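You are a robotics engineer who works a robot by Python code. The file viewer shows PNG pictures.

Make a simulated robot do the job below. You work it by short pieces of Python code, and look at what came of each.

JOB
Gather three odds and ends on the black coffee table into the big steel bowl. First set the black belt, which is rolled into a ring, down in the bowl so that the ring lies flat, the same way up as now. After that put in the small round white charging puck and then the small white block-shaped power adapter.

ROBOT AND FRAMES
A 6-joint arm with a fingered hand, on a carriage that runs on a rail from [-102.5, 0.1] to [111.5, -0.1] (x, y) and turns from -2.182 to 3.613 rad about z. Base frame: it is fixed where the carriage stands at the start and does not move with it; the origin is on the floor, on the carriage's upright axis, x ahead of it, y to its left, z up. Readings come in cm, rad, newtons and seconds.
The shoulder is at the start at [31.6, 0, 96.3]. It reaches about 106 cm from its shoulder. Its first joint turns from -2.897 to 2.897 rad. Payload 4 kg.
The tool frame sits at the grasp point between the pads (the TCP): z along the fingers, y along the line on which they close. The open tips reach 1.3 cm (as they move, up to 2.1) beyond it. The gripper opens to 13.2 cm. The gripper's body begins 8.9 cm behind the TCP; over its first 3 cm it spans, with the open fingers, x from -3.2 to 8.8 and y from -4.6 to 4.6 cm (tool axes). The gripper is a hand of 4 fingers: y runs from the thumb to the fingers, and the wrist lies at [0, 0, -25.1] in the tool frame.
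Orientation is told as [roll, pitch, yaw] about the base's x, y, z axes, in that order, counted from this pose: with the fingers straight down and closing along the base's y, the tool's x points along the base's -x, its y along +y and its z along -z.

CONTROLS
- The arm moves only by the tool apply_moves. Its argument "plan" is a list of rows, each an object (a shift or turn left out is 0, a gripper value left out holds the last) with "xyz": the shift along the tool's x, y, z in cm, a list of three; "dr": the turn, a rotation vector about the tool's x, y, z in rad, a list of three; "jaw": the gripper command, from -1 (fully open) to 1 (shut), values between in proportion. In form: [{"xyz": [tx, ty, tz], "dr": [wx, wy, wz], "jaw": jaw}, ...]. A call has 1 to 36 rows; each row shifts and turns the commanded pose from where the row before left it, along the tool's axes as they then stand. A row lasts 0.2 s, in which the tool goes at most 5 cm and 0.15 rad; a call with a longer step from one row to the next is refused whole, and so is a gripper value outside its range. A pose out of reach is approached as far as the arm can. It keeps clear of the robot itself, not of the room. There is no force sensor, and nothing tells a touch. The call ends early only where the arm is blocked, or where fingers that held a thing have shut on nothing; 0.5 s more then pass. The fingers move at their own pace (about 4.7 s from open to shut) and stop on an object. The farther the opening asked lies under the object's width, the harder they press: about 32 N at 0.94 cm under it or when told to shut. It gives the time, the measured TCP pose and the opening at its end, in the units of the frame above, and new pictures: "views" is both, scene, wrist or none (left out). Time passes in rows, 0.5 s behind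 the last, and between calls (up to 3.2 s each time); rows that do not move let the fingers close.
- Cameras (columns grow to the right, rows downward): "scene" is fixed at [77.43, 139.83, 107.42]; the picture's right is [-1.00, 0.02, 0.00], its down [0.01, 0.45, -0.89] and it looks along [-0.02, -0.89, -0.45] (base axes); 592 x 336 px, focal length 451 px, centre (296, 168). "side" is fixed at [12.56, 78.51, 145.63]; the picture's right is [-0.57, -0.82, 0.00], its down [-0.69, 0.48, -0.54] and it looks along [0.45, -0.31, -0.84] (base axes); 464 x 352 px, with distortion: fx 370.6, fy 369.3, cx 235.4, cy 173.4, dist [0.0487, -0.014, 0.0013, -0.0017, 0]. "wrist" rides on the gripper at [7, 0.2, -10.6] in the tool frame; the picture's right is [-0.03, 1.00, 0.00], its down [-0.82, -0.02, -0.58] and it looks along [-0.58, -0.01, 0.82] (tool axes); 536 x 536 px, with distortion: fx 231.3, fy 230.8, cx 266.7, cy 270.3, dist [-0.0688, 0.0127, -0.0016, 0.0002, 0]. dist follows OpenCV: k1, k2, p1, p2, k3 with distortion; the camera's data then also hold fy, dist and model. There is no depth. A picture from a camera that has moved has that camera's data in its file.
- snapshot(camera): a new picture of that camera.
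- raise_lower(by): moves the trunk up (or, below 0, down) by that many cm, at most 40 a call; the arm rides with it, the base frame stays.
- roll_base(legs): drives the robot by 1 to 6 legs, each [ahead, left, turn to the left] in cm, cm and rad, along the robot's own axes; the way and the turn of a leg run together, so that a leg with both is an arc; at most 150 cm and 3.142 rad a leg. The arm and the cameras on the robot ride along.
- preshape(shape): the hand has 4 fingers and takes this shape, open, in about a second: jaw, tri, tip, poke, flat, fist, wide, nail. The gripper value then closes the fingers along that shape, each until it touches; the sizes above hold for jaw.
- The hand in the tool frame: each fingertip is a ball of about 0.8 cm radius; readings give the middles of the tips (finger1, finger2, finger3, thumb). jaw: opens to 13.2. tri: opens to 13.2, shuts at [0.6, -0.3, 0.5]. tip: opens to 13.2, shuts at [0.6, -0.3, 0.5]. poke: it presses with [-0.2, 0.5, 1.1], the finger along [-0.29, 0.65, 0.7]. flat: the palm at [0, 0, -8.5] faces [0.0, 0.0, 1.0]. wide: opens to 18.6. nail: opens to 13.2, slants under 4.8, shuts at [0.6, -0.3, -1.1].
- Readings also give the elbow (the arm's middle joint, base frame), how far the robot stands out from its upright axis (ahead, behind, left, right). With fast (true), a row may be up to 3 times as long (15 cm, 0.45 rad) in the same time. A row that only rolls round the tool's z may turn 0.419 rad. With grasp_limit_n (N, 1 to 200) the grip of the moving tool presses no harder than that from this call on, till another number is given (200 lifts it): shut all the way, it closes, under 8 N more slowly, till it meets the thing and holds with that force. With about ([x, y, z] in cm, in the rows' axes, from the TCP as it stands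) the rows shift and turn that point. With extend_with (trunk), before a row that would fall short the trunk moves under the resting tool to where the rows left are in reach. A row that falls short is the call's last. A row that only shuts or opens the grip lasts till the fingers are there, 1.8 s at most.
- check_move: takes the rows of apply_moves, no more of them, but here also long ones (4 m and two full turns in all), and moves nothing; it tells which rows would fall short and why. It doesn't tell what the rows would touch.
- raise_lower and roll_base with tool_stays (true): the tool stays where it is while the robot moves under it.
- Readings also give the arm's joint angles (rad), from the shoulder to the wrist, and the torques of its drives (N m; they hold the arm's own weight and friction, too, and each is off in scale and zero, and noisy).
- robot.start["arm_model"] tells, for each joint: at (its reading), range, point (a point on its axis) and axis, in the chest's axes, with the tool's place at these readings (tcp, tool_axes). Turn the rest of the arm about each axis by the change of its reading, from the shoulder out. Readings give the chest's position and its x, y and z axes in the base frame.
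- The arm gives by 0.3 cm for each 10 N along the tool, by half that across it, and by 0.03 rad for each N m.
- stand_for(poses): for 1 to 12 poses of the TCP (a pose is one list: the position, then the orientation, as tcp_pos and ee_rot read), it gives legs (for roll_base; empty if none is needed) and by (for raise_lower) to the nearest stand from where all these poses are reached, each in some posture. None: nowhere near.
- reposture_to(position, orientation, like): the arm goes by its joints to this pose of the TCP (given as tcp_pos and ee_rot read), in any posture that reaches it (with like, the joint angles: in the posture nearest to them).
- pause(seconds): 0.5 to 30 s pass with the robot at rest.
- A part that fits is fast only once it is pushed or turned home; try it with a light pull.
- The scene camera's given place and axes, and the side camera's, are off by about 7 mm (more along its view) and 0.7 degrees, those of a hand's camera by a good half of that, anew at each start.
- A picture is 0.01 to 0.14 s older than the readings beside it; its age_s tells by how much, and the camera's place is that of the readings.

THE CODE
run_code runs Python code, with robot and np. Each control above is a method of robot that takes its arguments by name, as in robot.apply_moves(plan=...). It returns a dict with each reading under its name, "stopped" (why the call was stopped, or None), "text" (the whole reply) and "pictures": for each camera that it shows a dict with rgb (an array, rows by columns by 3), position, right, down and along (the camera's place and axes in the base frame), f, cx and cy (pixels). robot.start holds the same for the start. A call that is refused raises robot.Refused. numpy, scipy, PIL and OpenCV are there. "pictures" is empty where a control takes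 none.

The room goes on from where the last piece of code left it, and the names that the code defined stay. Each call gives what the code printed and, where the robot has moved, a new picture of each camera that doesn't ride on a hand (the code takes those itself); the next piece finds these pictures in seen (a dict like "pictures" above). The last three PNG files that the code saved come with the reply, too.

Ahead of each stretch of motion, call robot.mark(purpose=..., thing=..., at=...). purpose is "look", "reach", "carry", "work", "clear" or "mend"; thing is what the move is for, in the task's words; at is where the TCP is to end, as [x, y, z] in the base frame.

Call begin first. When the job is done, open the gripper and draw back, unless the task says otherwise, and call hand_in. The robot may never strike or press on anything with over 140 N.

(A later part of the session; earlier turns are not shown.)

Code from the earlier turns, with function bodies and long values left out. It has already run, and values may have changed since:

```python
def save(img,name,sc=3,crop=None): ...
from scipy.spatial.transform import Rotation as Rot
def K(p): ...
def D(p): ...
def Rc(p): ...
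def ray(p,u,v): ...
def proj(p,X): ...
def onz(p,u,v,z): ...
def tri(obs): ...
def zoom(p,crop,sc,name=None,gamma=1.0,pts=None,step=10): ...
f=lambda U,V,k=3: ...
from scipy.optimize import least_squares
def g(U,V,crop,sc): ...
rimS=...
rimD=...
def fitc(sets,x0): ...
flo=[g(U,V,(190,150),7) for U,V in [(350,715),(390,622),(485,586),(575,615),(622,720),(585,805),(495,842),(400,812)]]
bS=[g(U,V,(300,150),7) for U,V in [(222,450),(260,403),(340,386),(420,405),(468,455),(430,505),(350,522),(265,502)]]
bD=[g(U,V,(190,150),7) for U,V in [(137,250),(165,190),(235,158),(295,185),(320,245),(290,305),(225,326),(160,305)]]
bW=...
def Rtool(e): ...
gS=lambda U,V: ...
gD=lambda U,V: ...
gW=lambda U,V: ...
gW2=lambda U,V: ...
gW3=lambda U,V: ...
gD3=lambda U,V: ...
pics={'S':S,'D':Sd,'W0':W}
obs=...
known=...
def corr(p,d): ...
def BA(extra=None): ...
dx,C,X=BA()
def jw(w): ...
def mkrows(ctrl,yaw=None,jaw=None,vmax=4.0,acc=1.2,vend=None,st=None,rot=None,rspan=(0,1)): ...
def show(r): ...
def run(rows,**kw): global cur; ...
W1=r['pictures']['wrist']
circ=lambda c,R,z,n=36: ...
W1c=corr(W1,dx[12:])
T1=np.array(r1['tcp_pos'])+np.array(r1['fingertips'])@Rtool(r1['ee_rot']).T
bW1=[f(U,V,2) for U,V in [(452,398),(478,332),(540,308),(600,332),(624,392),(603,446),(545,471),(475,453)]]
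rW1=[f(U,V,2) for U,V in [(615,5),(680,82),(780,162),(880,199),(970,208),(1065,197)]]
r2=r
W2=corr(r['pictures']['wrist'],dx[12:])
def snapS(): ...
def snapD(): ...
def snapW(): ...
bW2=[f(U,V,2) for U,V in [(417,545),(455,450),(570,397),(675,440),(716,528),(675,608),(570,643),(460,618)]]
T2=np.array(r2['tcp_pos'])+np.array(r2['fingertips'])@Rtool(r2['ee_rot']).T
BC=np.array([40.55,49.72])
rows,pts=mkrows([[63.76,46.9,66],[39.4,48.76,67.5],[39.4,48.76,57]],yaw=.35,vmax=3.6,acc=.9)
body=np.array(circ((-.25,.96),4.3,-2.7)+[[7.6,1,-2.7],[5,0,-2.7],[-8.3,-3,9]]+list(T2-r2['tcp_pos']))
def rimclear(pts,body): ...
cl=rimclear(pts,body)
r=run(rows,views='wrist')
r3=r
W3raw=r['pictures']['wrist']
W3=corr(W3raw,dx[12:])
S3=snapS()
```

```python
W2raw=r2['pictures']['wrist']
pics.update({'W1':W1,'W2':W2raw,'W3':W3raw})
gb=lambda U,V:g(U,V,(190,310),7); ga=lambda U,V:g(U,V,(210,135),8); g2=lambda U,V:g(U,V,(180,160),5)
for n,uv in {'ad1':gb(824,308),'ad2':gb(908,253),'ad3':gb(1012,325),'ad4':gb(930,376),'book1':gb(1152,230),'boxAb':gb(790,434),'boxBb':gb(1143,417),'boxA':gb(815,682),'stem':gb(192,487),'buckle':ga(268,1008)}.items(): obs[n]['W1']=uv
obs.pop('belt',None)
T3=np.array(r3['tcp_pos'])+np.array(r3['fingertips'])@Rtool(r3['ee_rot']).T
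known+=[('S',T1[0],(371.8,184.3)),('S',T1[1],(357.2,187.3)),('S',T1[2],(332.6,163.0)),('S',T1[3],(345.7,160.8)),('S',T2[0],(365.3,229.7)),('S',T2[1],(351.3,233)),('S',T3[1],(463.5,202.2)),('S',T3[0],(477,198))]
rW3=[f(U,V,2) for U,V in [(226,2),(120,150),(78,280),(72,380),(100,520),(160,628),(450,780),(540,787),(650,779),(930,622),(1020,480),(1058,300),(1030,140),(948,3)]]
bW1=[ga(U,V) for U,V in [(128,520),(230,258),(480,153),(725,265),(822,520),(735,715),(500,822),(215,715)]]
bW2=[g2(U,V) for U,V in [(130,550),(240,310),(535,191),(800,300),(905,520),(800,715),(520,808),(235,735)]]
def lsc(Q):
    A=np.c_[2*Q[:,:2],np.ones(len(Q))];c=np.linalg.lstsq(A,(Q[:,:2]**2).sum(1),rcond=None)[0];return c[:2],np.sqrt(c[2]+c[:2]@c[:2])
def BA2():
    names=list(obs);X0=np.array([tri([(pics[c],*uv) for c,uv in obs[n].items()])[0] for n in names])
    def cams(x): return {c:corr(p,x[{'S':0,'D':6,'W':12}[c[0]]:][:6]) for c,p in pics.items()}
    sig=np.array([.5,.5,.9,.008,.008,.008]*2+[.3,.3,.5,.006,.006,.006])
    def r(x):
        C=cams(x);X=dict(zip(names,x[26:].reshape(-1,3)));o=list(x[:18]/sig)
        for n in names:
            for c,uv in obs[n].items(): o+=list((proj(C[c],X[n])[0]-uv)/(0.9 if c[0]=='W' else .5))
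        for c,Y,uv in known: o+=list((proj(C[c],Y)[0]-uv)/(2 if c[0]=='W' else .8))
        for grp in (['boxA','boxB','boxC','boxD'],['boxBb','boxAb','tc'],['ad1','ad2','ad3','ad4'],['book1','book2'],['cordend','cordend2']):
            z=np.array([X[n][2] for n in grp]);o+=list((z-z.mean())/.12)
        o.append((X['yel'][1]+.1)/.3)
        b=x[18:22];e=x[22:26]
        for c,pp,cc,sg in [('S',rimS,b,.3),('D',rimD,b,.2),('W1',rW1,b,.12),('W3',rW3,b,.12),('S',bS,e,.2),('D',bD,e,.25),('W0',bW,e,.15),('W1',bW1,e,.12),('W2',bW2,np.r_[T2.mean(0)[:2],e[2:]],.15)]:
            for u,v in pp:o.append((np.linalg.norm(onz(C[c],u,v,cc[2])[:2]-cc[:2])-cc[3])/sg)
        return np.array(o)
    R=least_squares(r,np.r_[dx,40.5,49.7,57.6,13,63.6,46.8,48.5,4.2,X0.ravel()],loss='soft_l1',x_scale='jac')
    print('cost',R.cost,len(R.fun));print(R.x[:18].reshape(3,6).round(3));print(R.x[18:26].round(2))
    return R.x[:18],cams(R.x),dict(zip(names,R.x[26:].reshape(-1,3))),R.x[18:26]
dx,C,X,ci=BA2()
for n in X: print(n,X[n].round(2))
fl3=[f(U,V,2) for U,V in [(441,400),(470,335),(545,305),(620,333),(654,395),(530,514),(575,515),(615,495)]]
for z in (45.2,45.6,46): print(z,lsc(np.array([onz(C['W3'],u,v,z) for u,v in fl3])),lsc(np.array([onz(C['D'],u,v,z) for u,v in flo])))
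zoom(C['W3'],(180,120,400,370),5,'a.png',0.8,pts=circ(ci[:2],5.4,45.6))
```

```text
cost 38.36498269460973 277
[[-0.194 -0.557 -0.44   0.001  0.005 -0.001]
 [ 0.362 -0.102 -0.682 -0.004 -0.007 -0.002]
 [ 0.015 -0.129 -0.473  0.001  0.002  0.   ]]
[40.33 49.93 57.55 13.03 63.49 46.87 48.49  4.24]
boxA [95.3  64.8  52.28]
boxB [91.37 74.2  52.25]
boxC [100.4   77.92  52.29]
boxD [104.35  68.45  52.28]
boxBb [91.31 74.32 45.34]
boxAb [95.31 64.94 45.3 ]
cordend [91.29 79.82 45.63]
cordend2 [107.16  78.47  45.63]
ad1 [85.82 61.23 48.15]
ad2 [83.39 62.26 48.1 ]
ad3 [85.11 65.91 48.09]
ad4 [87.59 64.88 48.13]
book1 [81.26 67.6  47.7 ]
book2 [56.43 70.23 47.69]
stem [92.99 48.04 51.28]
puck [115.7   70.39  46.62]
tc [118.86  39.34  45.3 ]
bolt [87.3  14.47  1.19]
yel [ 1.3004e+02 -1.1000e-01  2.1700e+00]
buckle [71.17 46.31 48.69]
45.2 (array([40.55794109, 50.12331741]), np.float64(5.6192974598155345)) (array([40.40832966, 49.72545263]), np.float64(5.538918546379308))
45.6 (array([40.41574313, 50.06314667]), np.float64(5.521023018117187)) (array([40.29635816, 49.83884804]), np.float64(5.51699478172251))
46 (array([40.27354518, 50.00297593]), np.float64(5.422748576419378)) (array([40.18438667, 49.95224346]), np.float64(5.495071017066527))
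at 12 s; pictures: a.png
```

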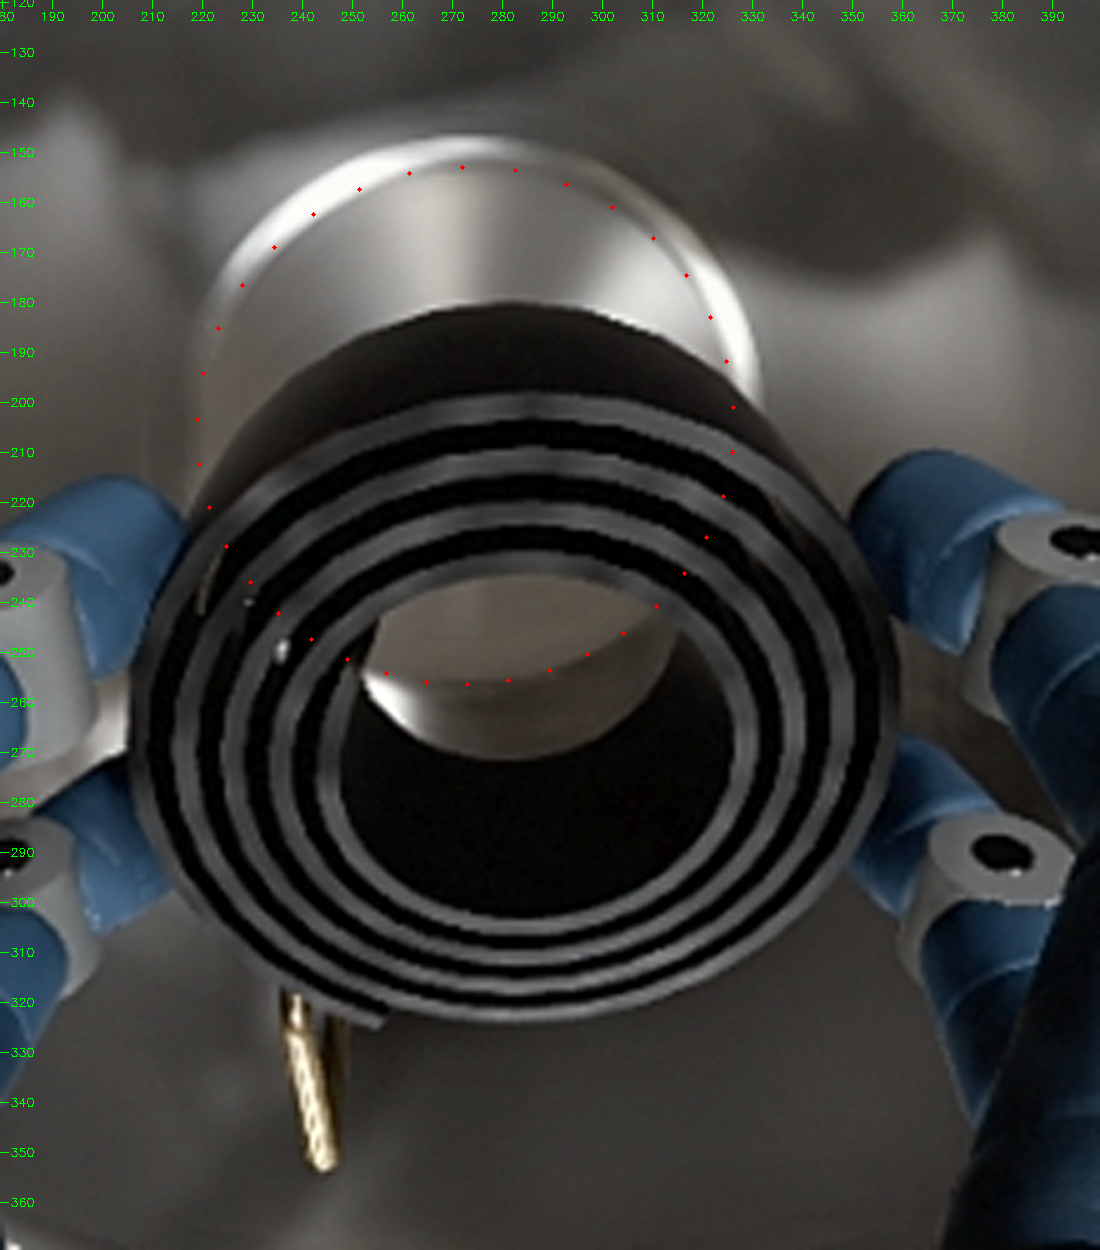

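```python
BC=np.array([40.35,49.97])
robot.mark(purpose='carry',thing='black belt',at=[39.2,49.15,48.55])
rows,pts=mkrows([[39.2,49.1,52],[39.2,49.1,48.55]],vmax=2.4,acc=.9,vend=.35)
r=run(rows,views='wrist');r4=r
W4=corr(r['pictures']['wrist'],dx[12:])
zoom(W4,(0,0,536,536),2,'a.png',0.7,pts=circ(BC,5.5,45.6),step=50)
zoom(W4,(180,120,400,370),5,'b.png',0.8,pts=circ(BC,5.4,45.6))
```

```text
stopped None
t 14.4
tcp_pos [39.02, 49.08, 48.54]
ee_rot [0.001, -0.001, 0.35]
grip_width 7.04
fingertips [[1.78, 5.45, 0.71], [-1.84, 5.58, 0.6], [-1.83, -3.6, 0.51], [1.91, -3.46, 0.48]]
joint angles [-1.421, 1.138, 0.0, 1.859, -0.014, 0.143, -0.487]
joint torques [1.88, -23.28, -0.42, -2.94, -0.17, -0.26, 0.12]
robot x, y, heading [-0.1, 0.39, 0.003]
chest position [31.58, -0.05, 96.37]
at 14 s; pictures: scene, side, a.png, b.png
```

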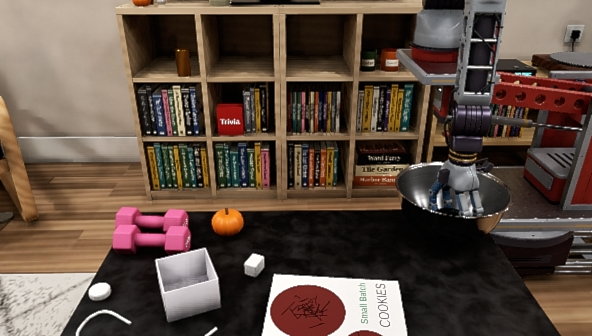

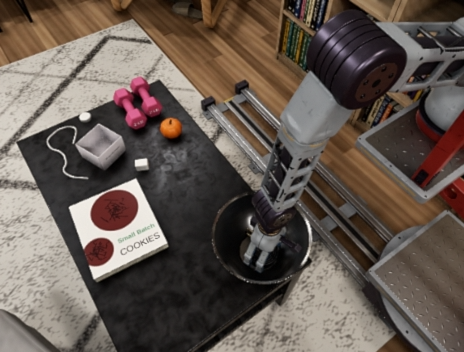

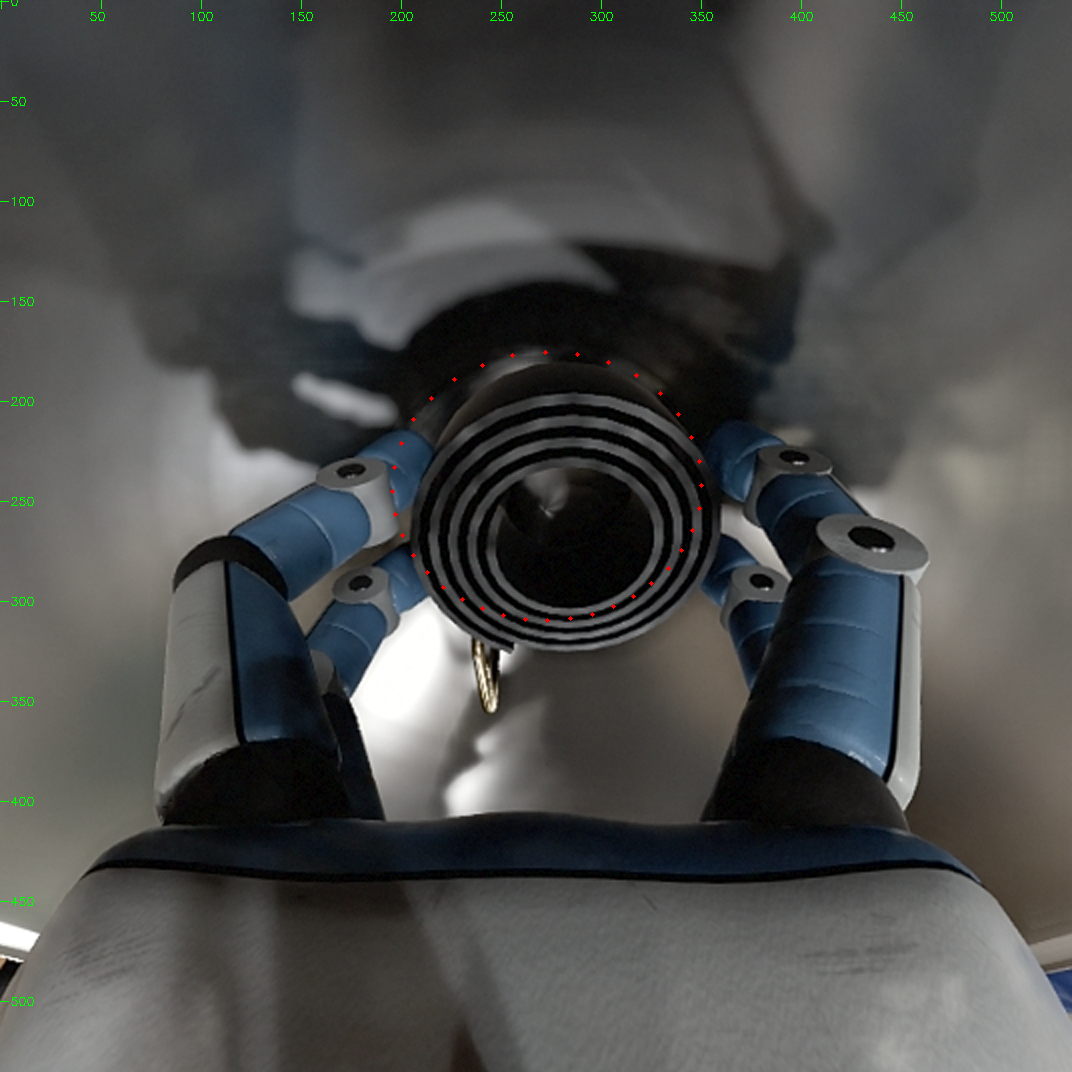

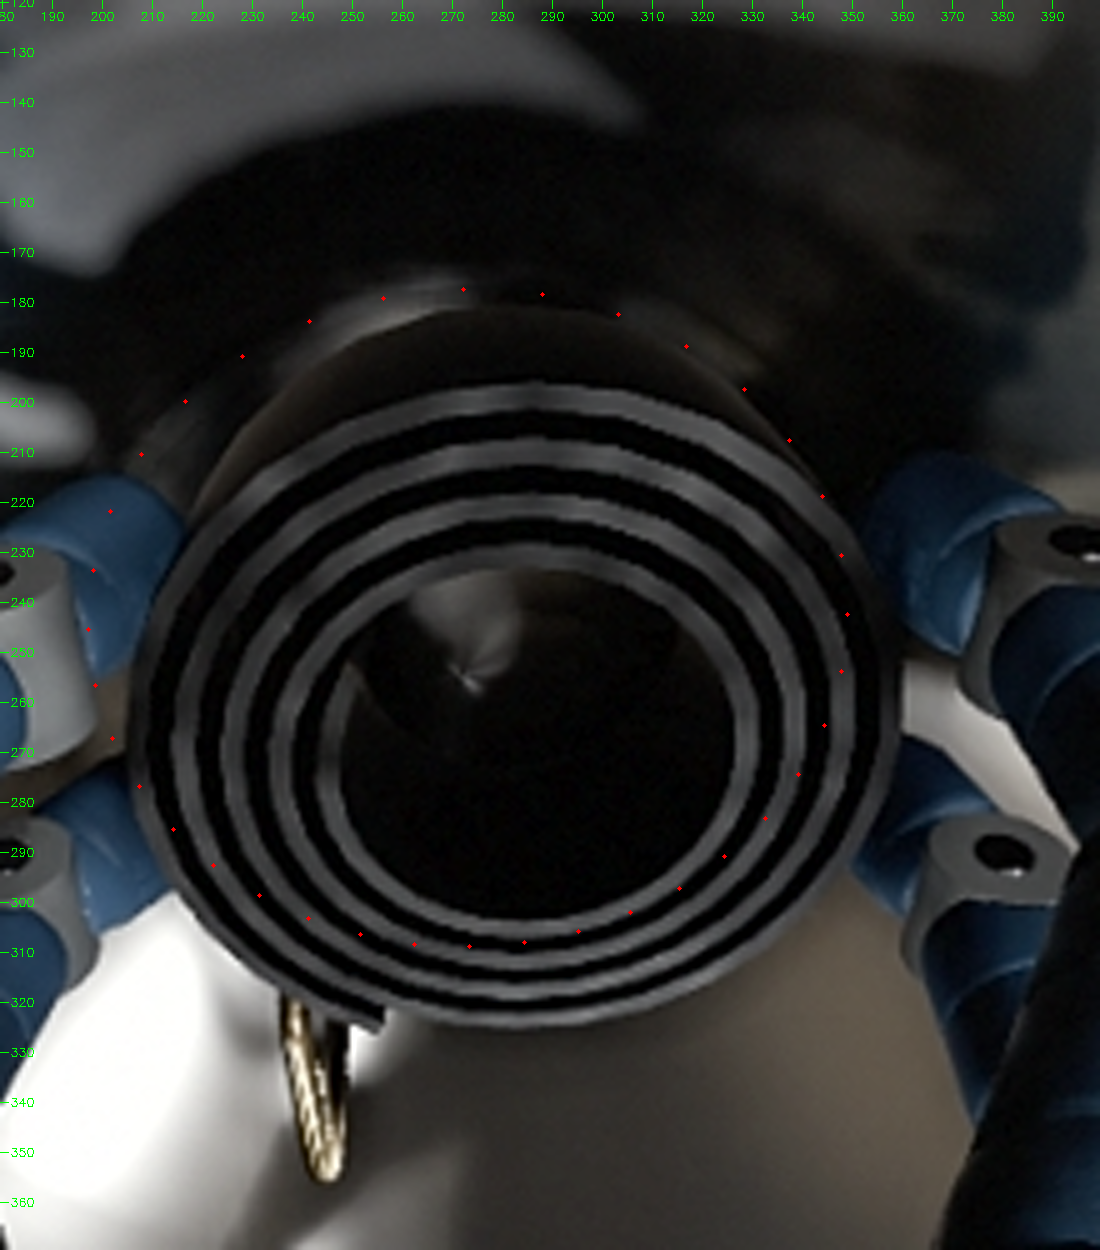

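```python
robot.mark(purpose='clear',thing='black belt',at=[39.1,49.3,66])
r=run([{'jaw':jw(9.2)}],views='wrist');r5=r
W5=corr(r['pictures']['wrist'],dx[12:])
zoom(W5,(150,120,420,370),4,'a.png',0.8,pts=circ(BC,5.4,45.6))
```

```text
stopped None
t 17.1
tcp_pos [39.06, 49.06, 48.6]
ee_rot [0.001, 0.001, 0.35]
grip_width 8.93
fingertips [[1.81, 5.52, 0.51], [-1.88, 5.43, 0.43], [-1.8, -5.6, 0.55], [1.92, -5.26, 0.49]]
joint angles [-1.419, 1.14, 0.0, 1.857, 0.003, 0.145, -0.506]
joint torques [1.51, -24.51, -0.34, -2.06, -0.06, 0.39, 0.05]
robot x, y, heading [-0.1, 0.39, 0.003]
chest position [31.6, -0.05, 96.36]
at 17 s; pictures: scene, side, a.png
```

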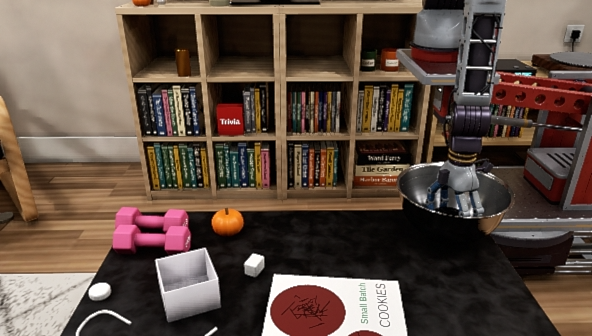

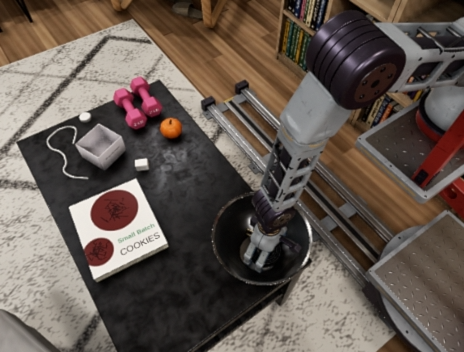

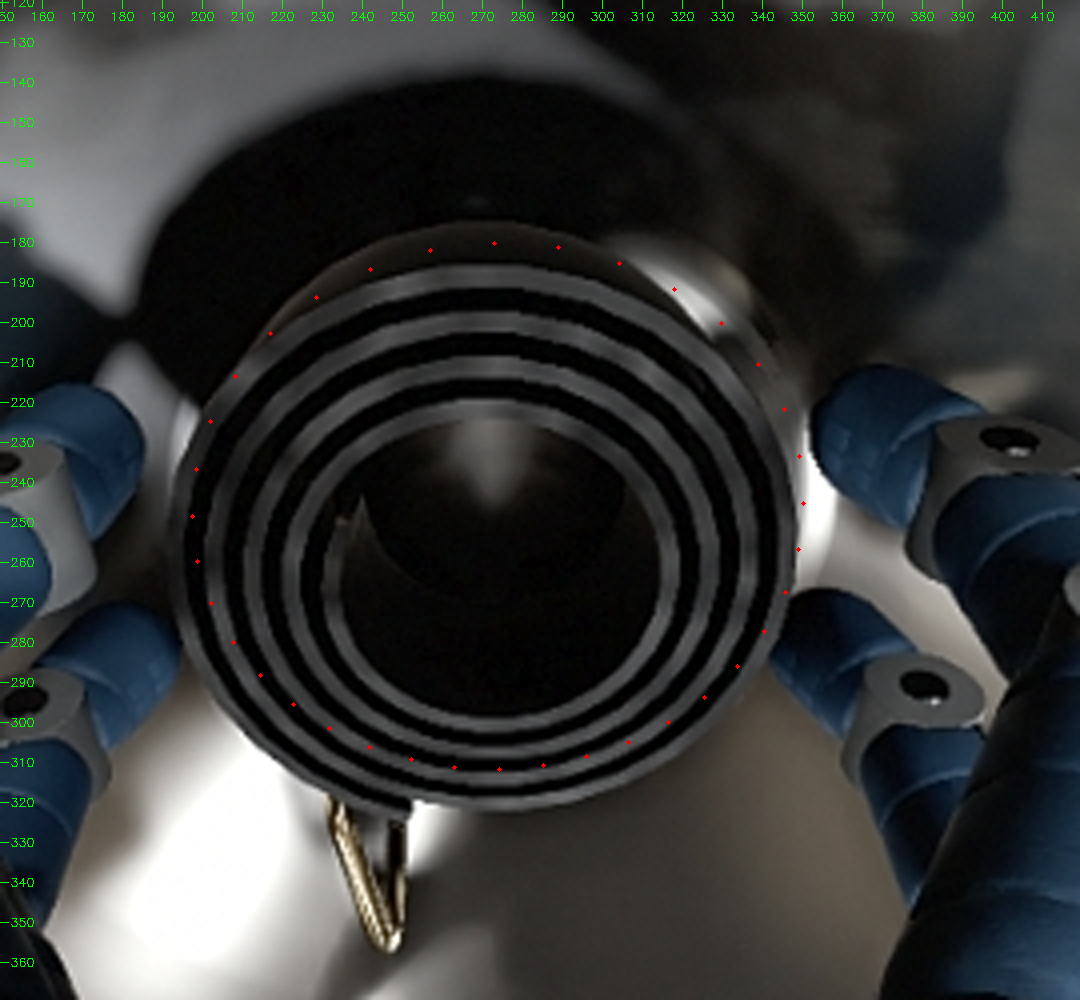

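```python
from scipy.ndimage import map_coordinates,gaussian_filter
W2=corr(W2raw,dx[12:])
Q=np.array([onz(W2,u,v,48.49) for u,v in bW2]);c2,R2=lsc(Q);print(c2,R2)
c2=np.r_[c2,48.49]
loc=np.array([[rr*np.cos(a),rr*np.sin(a),0] for rr in np.arange(2.2,4.1,.06) for a in np.linspace(0,2*np.pi,90,endpoint=False)])
def feat(p,sg):
    im=np.log(p['rgb'].mean(2)+15.);im=np.minimum(im,np.log(130));a=gaussian_filter(im,sg)-gaussian_filter(im,5);return a/np.sqrt(gaussian_filter(a*a,6)+1e-4)
def samp(F,uv): return map_coordinates(F,[uv[:,1],uv[:,0]],order=1)
ref=samp(feat(W2,1.0),proj(W2,loc+c2))
bk=onz(W2,*g2(328,965),48.55)-c2; se=onz(W2,*g2(388,820),48.49)-c2
def ringpose(p,outer,buck,send,x0):
    def r0(x):
        R=Rot.from_rotvec(x[3:]).as_matrix();n=R[:,2];o=[]
        for u,v in outer:
            a,d=ray(p,u,v);Y=a+d*((x[:3]-a)@n)/(d@n);o.append((np.linalg.norm(Y-x[:3])-R2)*15)
        o+=list(proj(p,x[:3]+R@bk)[0]-buck)+list(proj(p,x[:3]+R@se)[0]-send);return o
    x=least_squares(r0,x0).x;F=feat(p,1.0)
    R=least_squares(lambda x:samp(F,proj(p,loc@Rot.from_rotvec(x[3:]).as_matrix().T+x[:3]))-ref,x,loss='soft_l1',diff_step=None)
    for y in (x,R.x):
        n=Rot.from_rotvec(y[3:]).as_matrix()[:,2];print(y.round(3),'tilt',np.degrees(np.arccos(n[2])).round(1),n.round(3))
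    print('rms',np.sqrt((R.fun**2).mean()));return R.x
g5=lambda U,V:g(U,V,(150,120),4)
o5=[g5(U,V) for U,V in [(168,560),(260,350),(485,262),(700,345),(795,550),(720,730),(495,811),(260,735)]]
x5=ringpose(W5,o5,g5(390,945),g5(410,817),[39,49.5,49,0,0,0])
print(onz(W5,*g5(493,510),45.6))
```

```text
[63.56240504 47.86058122] 4.148707159632802
[ 3.8661e+01  4.8998e+01  4.9497e+01  5.2000e-02 -2.8000e-02  1.2200e-01] tilt 3.4 [-0.025 -0.054  0.998]
[ 3.8718e+01  4.9029e+01  4.9224e+01  2.5000e-02 -6.3000e-02  1.0500e-01] tilt 3.9 [-0.062 -0.028  0.998]
rms 0.23136500582616215
[39.51009267 49.59637658 45.6       ]
at 17 s; pictures: none, as the robot has not moved
```

```python
robot.mark(purpose='clear',thing='black belt',at=[45,48,66.5])
rows,pts=mkrows([[39.0,49.1,55],[39.2,49.1,64],[45,48,66.5]],yaw=0.05,vmax=3.6,acc=.9,rspan=(.3,1))
print(pts.round(1))
r=run(rows,views='wrist');r6=r
W6=corr(r['pictures']['wrist'],dx[12:]);S6=snapS();D6=snapD()
zoom(W6,(0,0,536,536),2,'a.png',0.8,pts=circ(BC,13.03,57.55),step=50)
zoom(D6,(190,170,330,300),7,'b.png',0.6)
```

```text
[[39.1 49.1 48.6]
 [39.1 49.1 49.1]
 [39.  49.1 50.4]
 [39.  49.1 52.5]
 [39.  49.1 55.5]
 [39.1 49.1 58.9]
 [39.8 49.  62.3]
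 [41.7 48.6 64.6]
 [43.4 48.3 65.7]
 [44.6 48.1 66.3]
 [45.  48.  66.5]]
stopped None
t 19.6
tcp_pos [45.06, 48.1, 66.35]
ee_rot [0.001, -0.004, 0.045]
grip_width 9.25
fingertips [[1.83, 5.44, 0.5], [-1.79, 5.4, 0.56], [-1.81, -5.38, 0.48], [1.92, -5.4, 0.59]]
joint angles [-1.299, 0.745, 0.0, 2.004, -0.009, 0.389, -0.309]
joint torques [1.28, -21.16, -0.33, -5.12, -0.21, -0.02, 0.14]
robot x, y, heading [-0.1, 0.39, 0.003]
chest position [31.6, -0.05, 96.36]
at 20 s; pictures: scene, side, a.png, b.png
```

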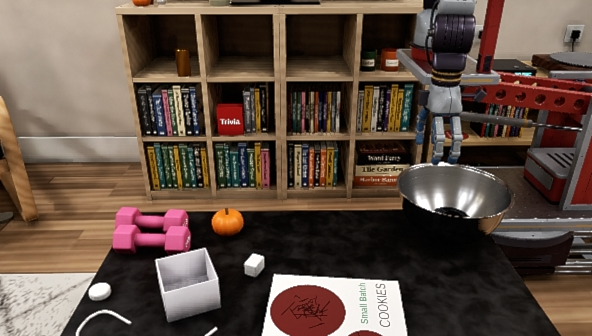

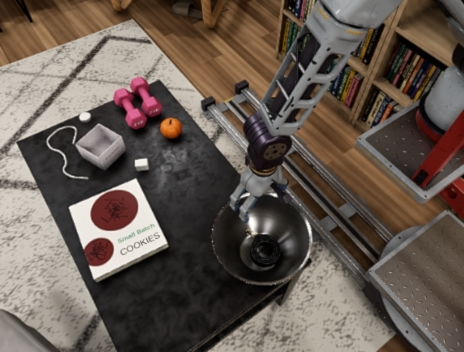

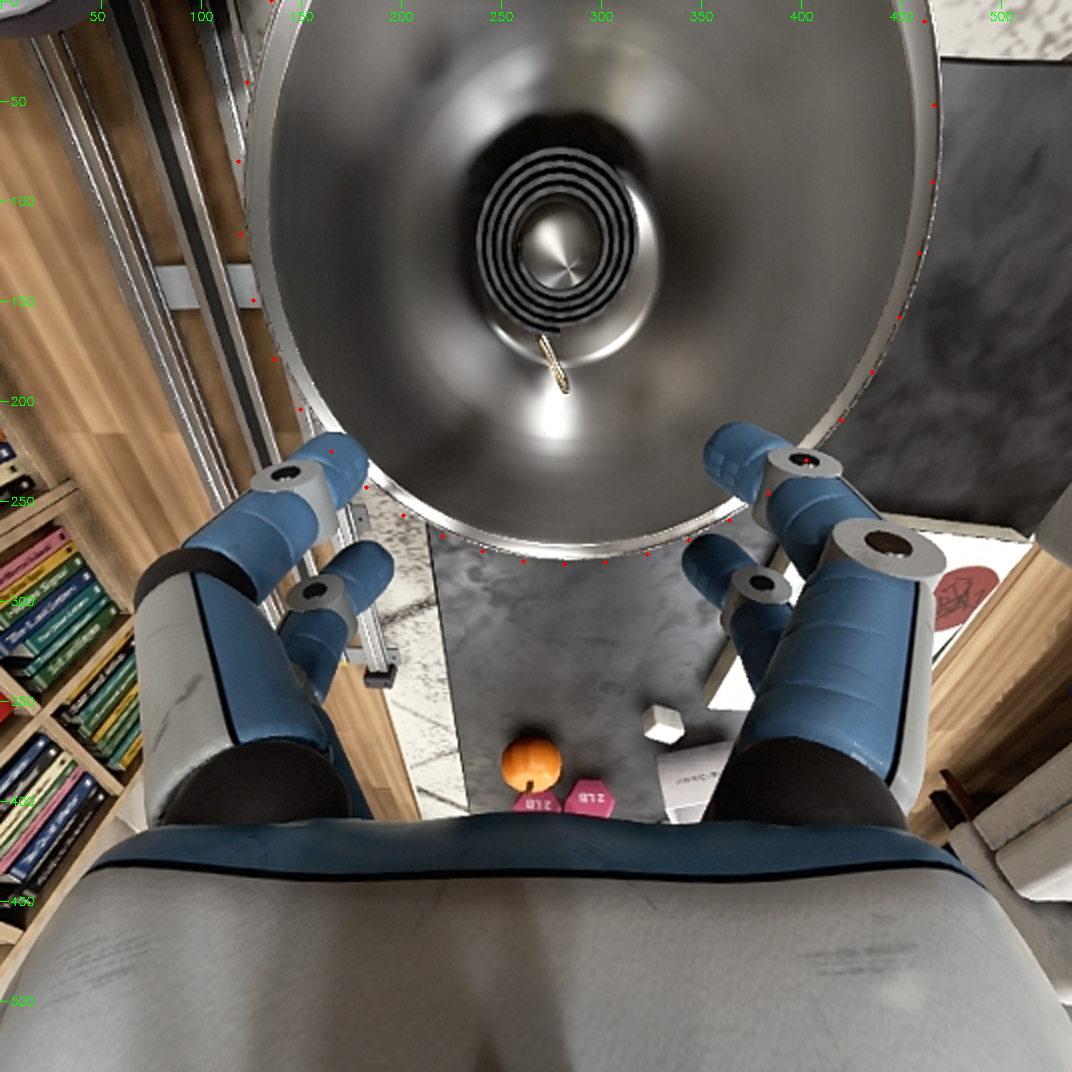

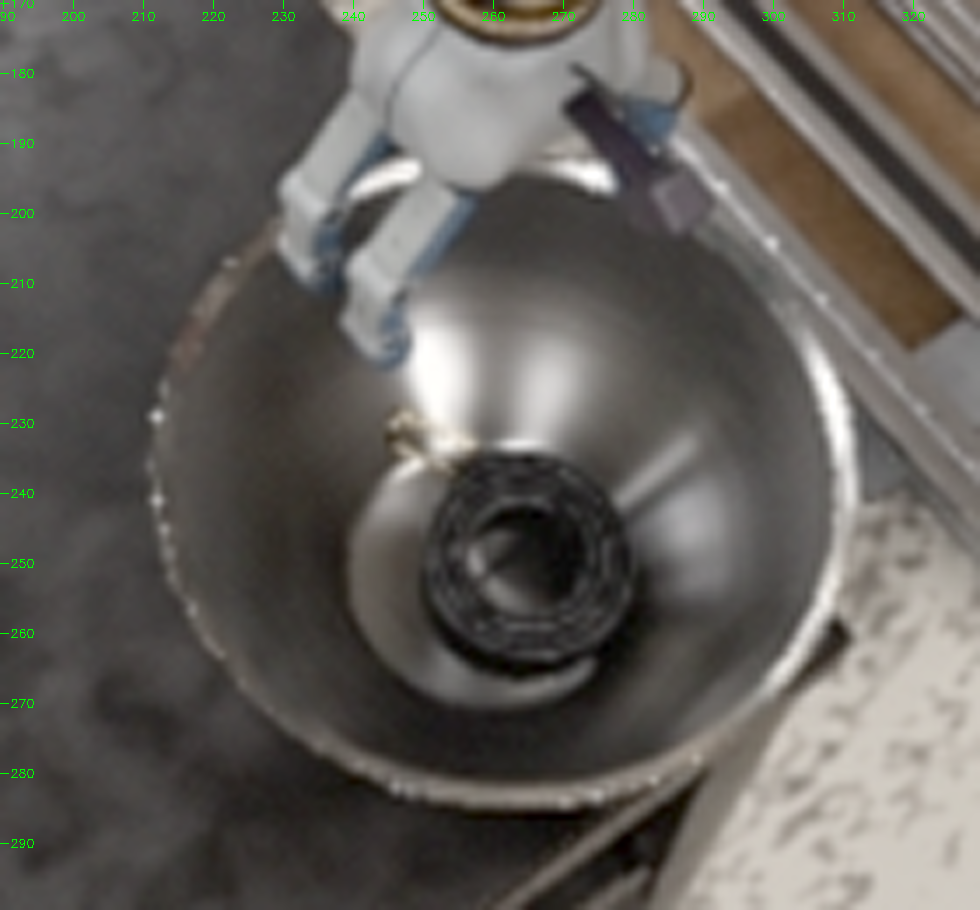

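```python
rW6=[f(U,V,2) for U,V in [(276,5),(245,170),(265,330),(312,428),(450,535),(570,559),(680,540),(830,440),(905,310),(942,130)]]
BC,rr_=lsc(np.array([onz(W6,u,v,57.55) for u,v in rW6]));print(BC,rr_,onz(W6,*f(568,270,2),45.6))
robot.mark(purpose='reach',thing='white charging puck',at=[115.7,70.4,46.8])
r=robot.roll_base(legs=[[59.85,-9.05,0.3]]);cur=r;print(r['text'])
W7=snapW();zoom(W7,(0,0,536,536),2,'a.png',0.8,pts=[X[n] for n in X],step=50)
```

```text
[40.19277984 50.1403375 ] 13.014285961404982 [40.18022582 50.15174846 45.6       ]
t: 23.1
tcp_pos: [89.14, 59.43, 66.38]
ee_rot: [0.001, -0.005, 0.351]
grip_width: 9.25
shape: jaw
fingertips: [[1.83, 5.44, 0.5], [-1.79, 5.4, 0.56], [-1.81, -5.38, 0.48], [1.92, -5.4, 0.59]]
joint angles: [-1.299, 0.745, 0.0, 2.002, -0.01, 0.389, -0.307]
joint torques: [1.26, -21.7, -0.33, -4.66, -0.21, -0.01, 0.14]
elbow: [89.57, 41.22, 124.9]
trunk travel left (down, up): [-27.7, 35.1]
robot x, y, heading: [60.42, 0.05, 0.306]
stands out: [74.3, 181.5, 68.5, 34.7]
chest position: [90.74, 9.45, 96.23]
chest axes: [[0.9538, 0.3005, 0.0], [-0.3005, 0.9538, 0.0], [0.0, 0.0, 1.0]]
at 23 s; pictures: scene, side, a.png
```

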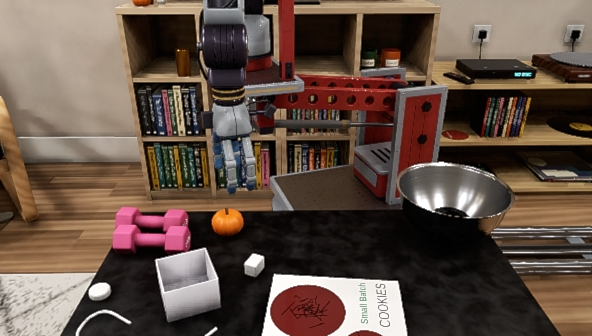

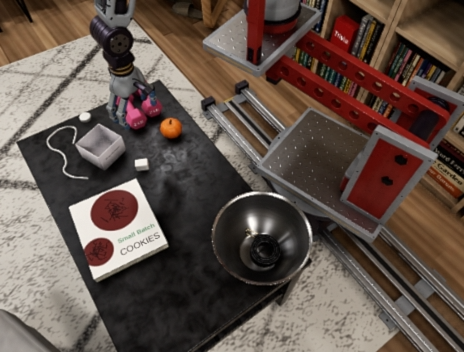

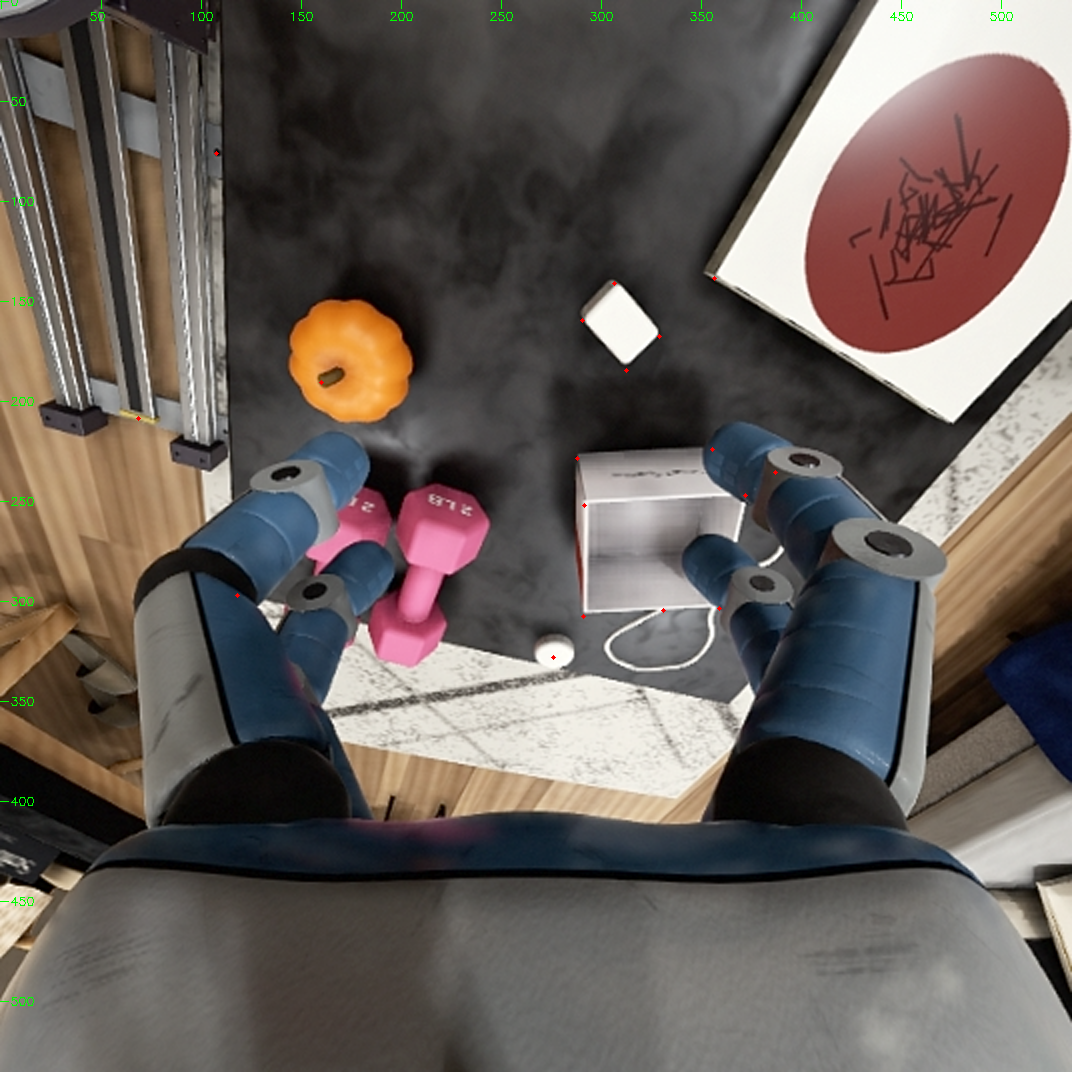

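```python
robot.mark(purpose='reach',thing='white charging puck',at=[115.7,70.4,46.8])
r=robot.preshape(shape='tri');cur=r;print(r['text'])
W8=snapW();zoom(W8,(0,0,536,536),2,'a.png',0.8,step=50)
zoom(W7,(270,120,370,200),10,'b.png',1.3)
zoom(W7,(250,295,370,350),10,'c.png',1.3)
```

```text
t: 24.0
tcp_pos: [89.18, 59.43, 66.38]
ee_rot: [0.001, -0.005, 0.351]
grip_width: 12.82
shape: tri
fingertips: [[1.79, 7.23, 0.52], [-1.69, 7.26, 0.53], [-1.79, -7.26, 0.42], [1.89, -7.31, 0.46]]
joint angles: [-1.3, 0.745, 0.0, 2.004, -0.01, 0.389, -0.307]
joint torques: [1.44, -22.03, -0.27, -4.68, -0.15, 0.03, 0.12]
elbow: [89.57, 41.22, 124.9]
trunk travel left (down, up): [-27.7, 35.1]
robot x, y, heading: [60.46, 0.05, 0.306]
stands out: [74.3, 181.5, 68.5, 34.7]
chest position: [90.78, 9.45, 96.23]
chest axes: [[0.9538, 0.3005, 0.0], [-0.3005, 0.9538, 0.0], [0.0, 0.0, 1.0]]
at 24 s; pictures: scene, side, a.png, b.png, c.png
```

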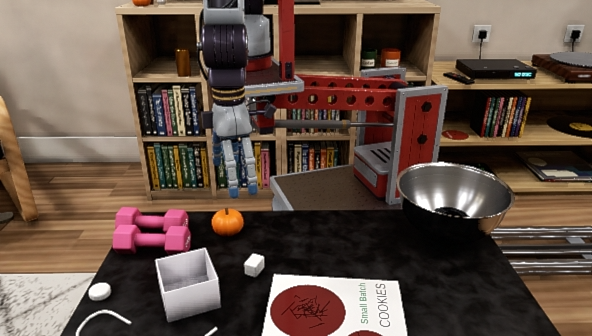

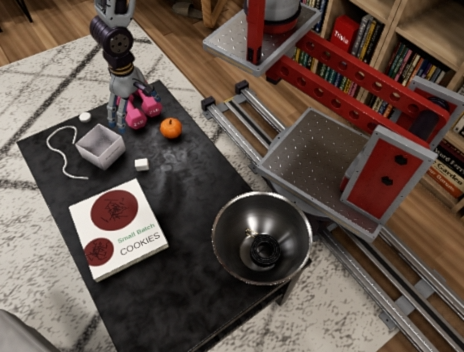

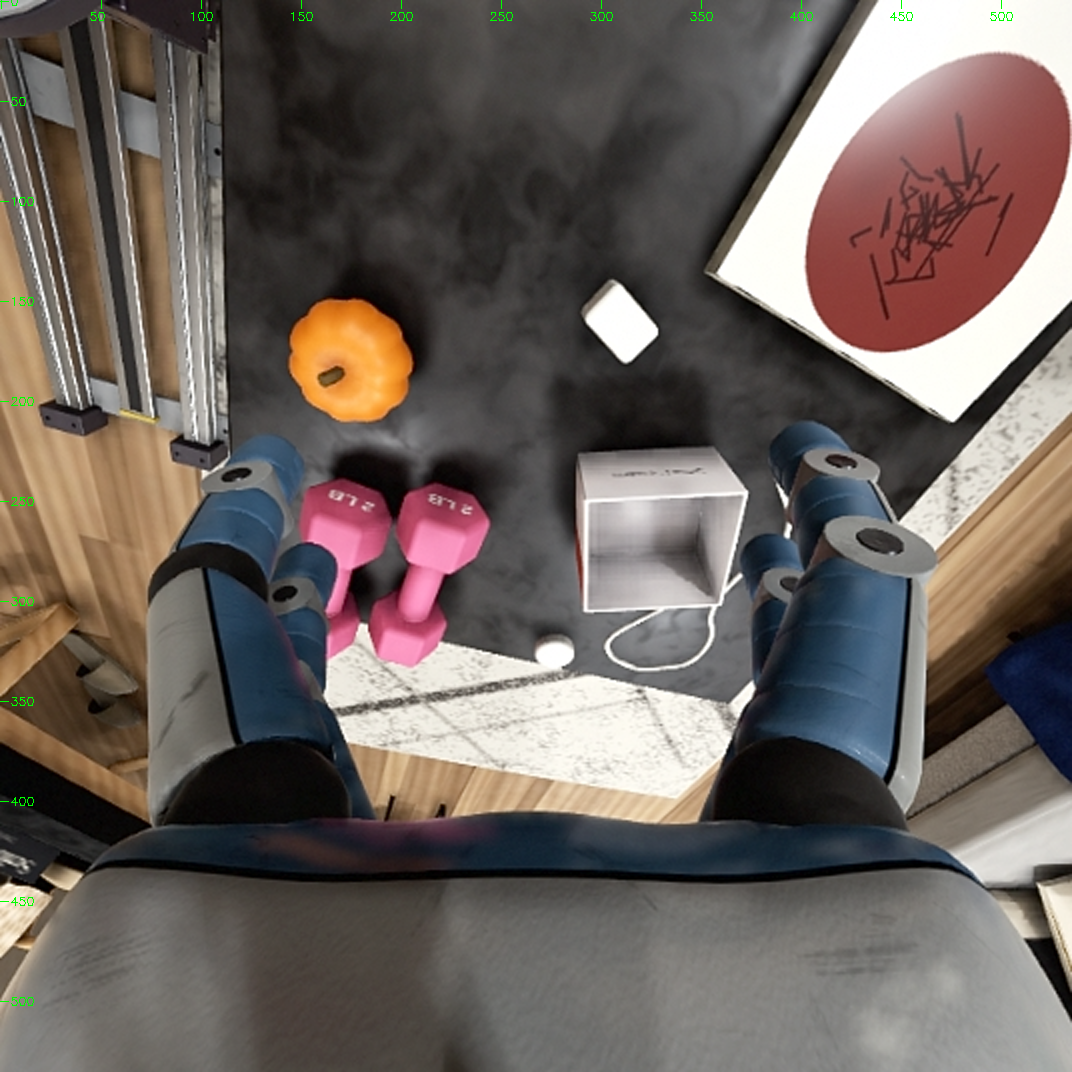

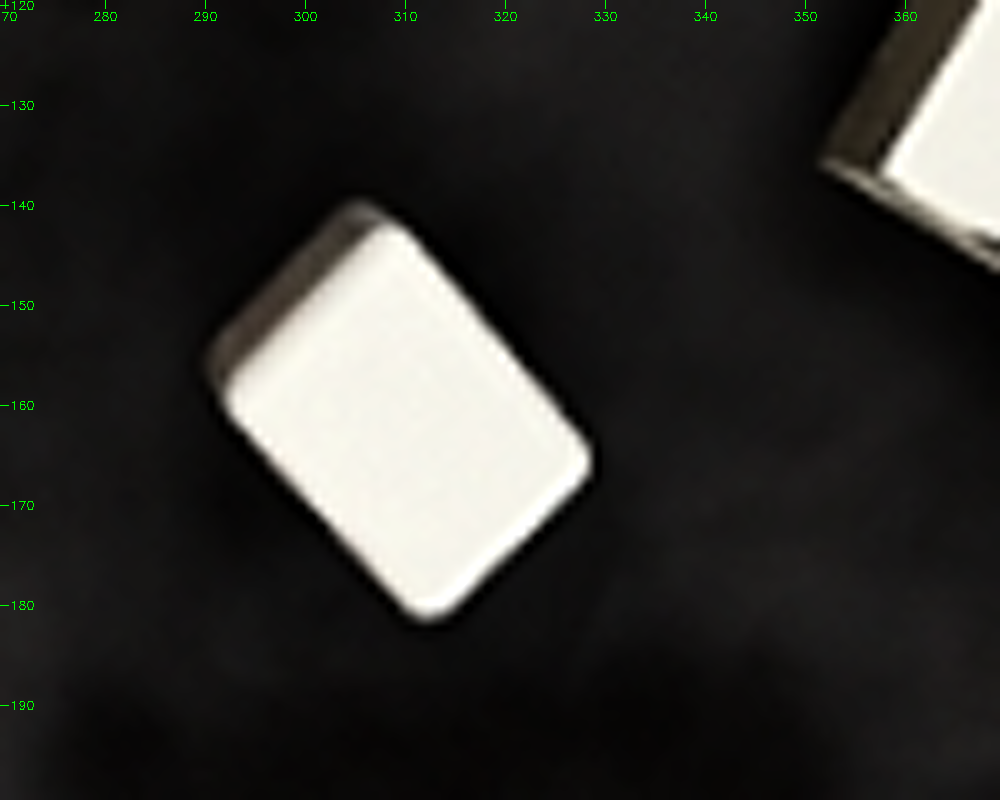

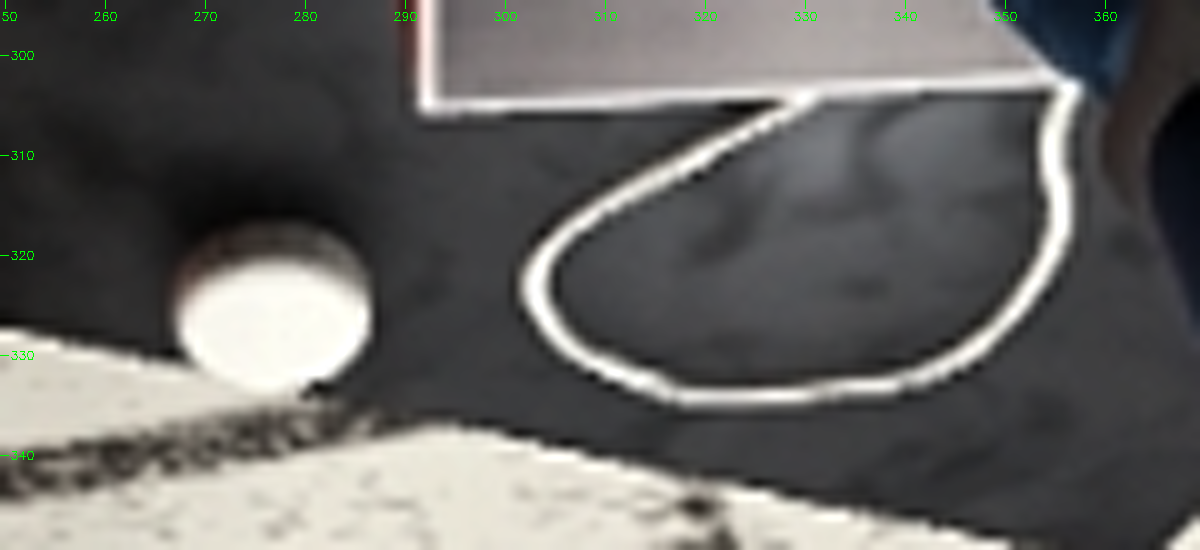

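```python
print(onz(W7,276.8,327,46.6))
robot.mark(purpose='reach',thing='white charging puck',at=[115.3,70.4,46.8])
rows,pts=mkrows([[113,69.5,65.5],[115.3,70.35,53]],yaw=-.25,jaw=jw(5.4),vmax=4,acc=1.1)
print(pts.round(1));ck=robot.check_move(plan=rows);print(ck['text'])
assert 'every row' in ck['text']
r=run(rows,views='wrist');r9=r
W9=corr(r['pictures']['wrist'],dx[12:])
zoom(W9,(0,0,536,536),2,'a.png',0.8,pts=circ((115.3,70.35),2.05,46.6,18),step=50)
S9=snapS();T9=np.array(r['tcp_pos'])+np.array(r['fingertips'])@Rtool(r['ee_rot']).T
zoom(S9,(40,190,170,320),7,'b.png',0.7,pts=T9)
```

```text
[115.353301    70.38247152  46.6       ]
[[ 89.2  59.4  66.4]
 [ 89.7  59.7  66.4]
 [ 91.3  60.3  66.3]
 [ 93.9  61.4  66.1]
 [ 97.3  62.9  65.6]
 [100.9  64.4  65. ]
 [104.5  65.9  63.9]
 [107.9  67.3  62.4]
 [111.   68.6  60.4]
 [113.5  69.6  57.6]
 [114.7  70.1  55.2]
 [115.2  70.3  53.6]
 [115.3  70.4  53. ]]
every row is in reach
fingertips at the last pose, as now bent (base frame): [[115.4, 77.8, 52.5], [118.8, 76.9, 52.5], [115.2, 62.8, 52.5], [111.6, 63.7, 52.5]]
stopped None
t 26.8
tcp_pos [115.25, 70.3, 52.84]
ee_rot [-0.001, 0.002, -0.252]
grip_width 5.38
fingertips [[1.83, 3.39, 0.48], [-1.78, 3.53, 0.52], [-1.8, -3.56, 0.59], [1.86, -3.46, 0.54]]
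joint angles [-0.883, 1.222, 0.0, 1.326, 0.002, 0.597, -0.133]
joint torques [1.1, -29.91, -0.57, -6.2, -0.07, -0.06, 0.14]
robot x, y, heading [60.46, 0.05, 0.306]
chest position [90.78, 9.44, 96.23]
at 27 s; pictures: scene, side, a.png, b.png
```

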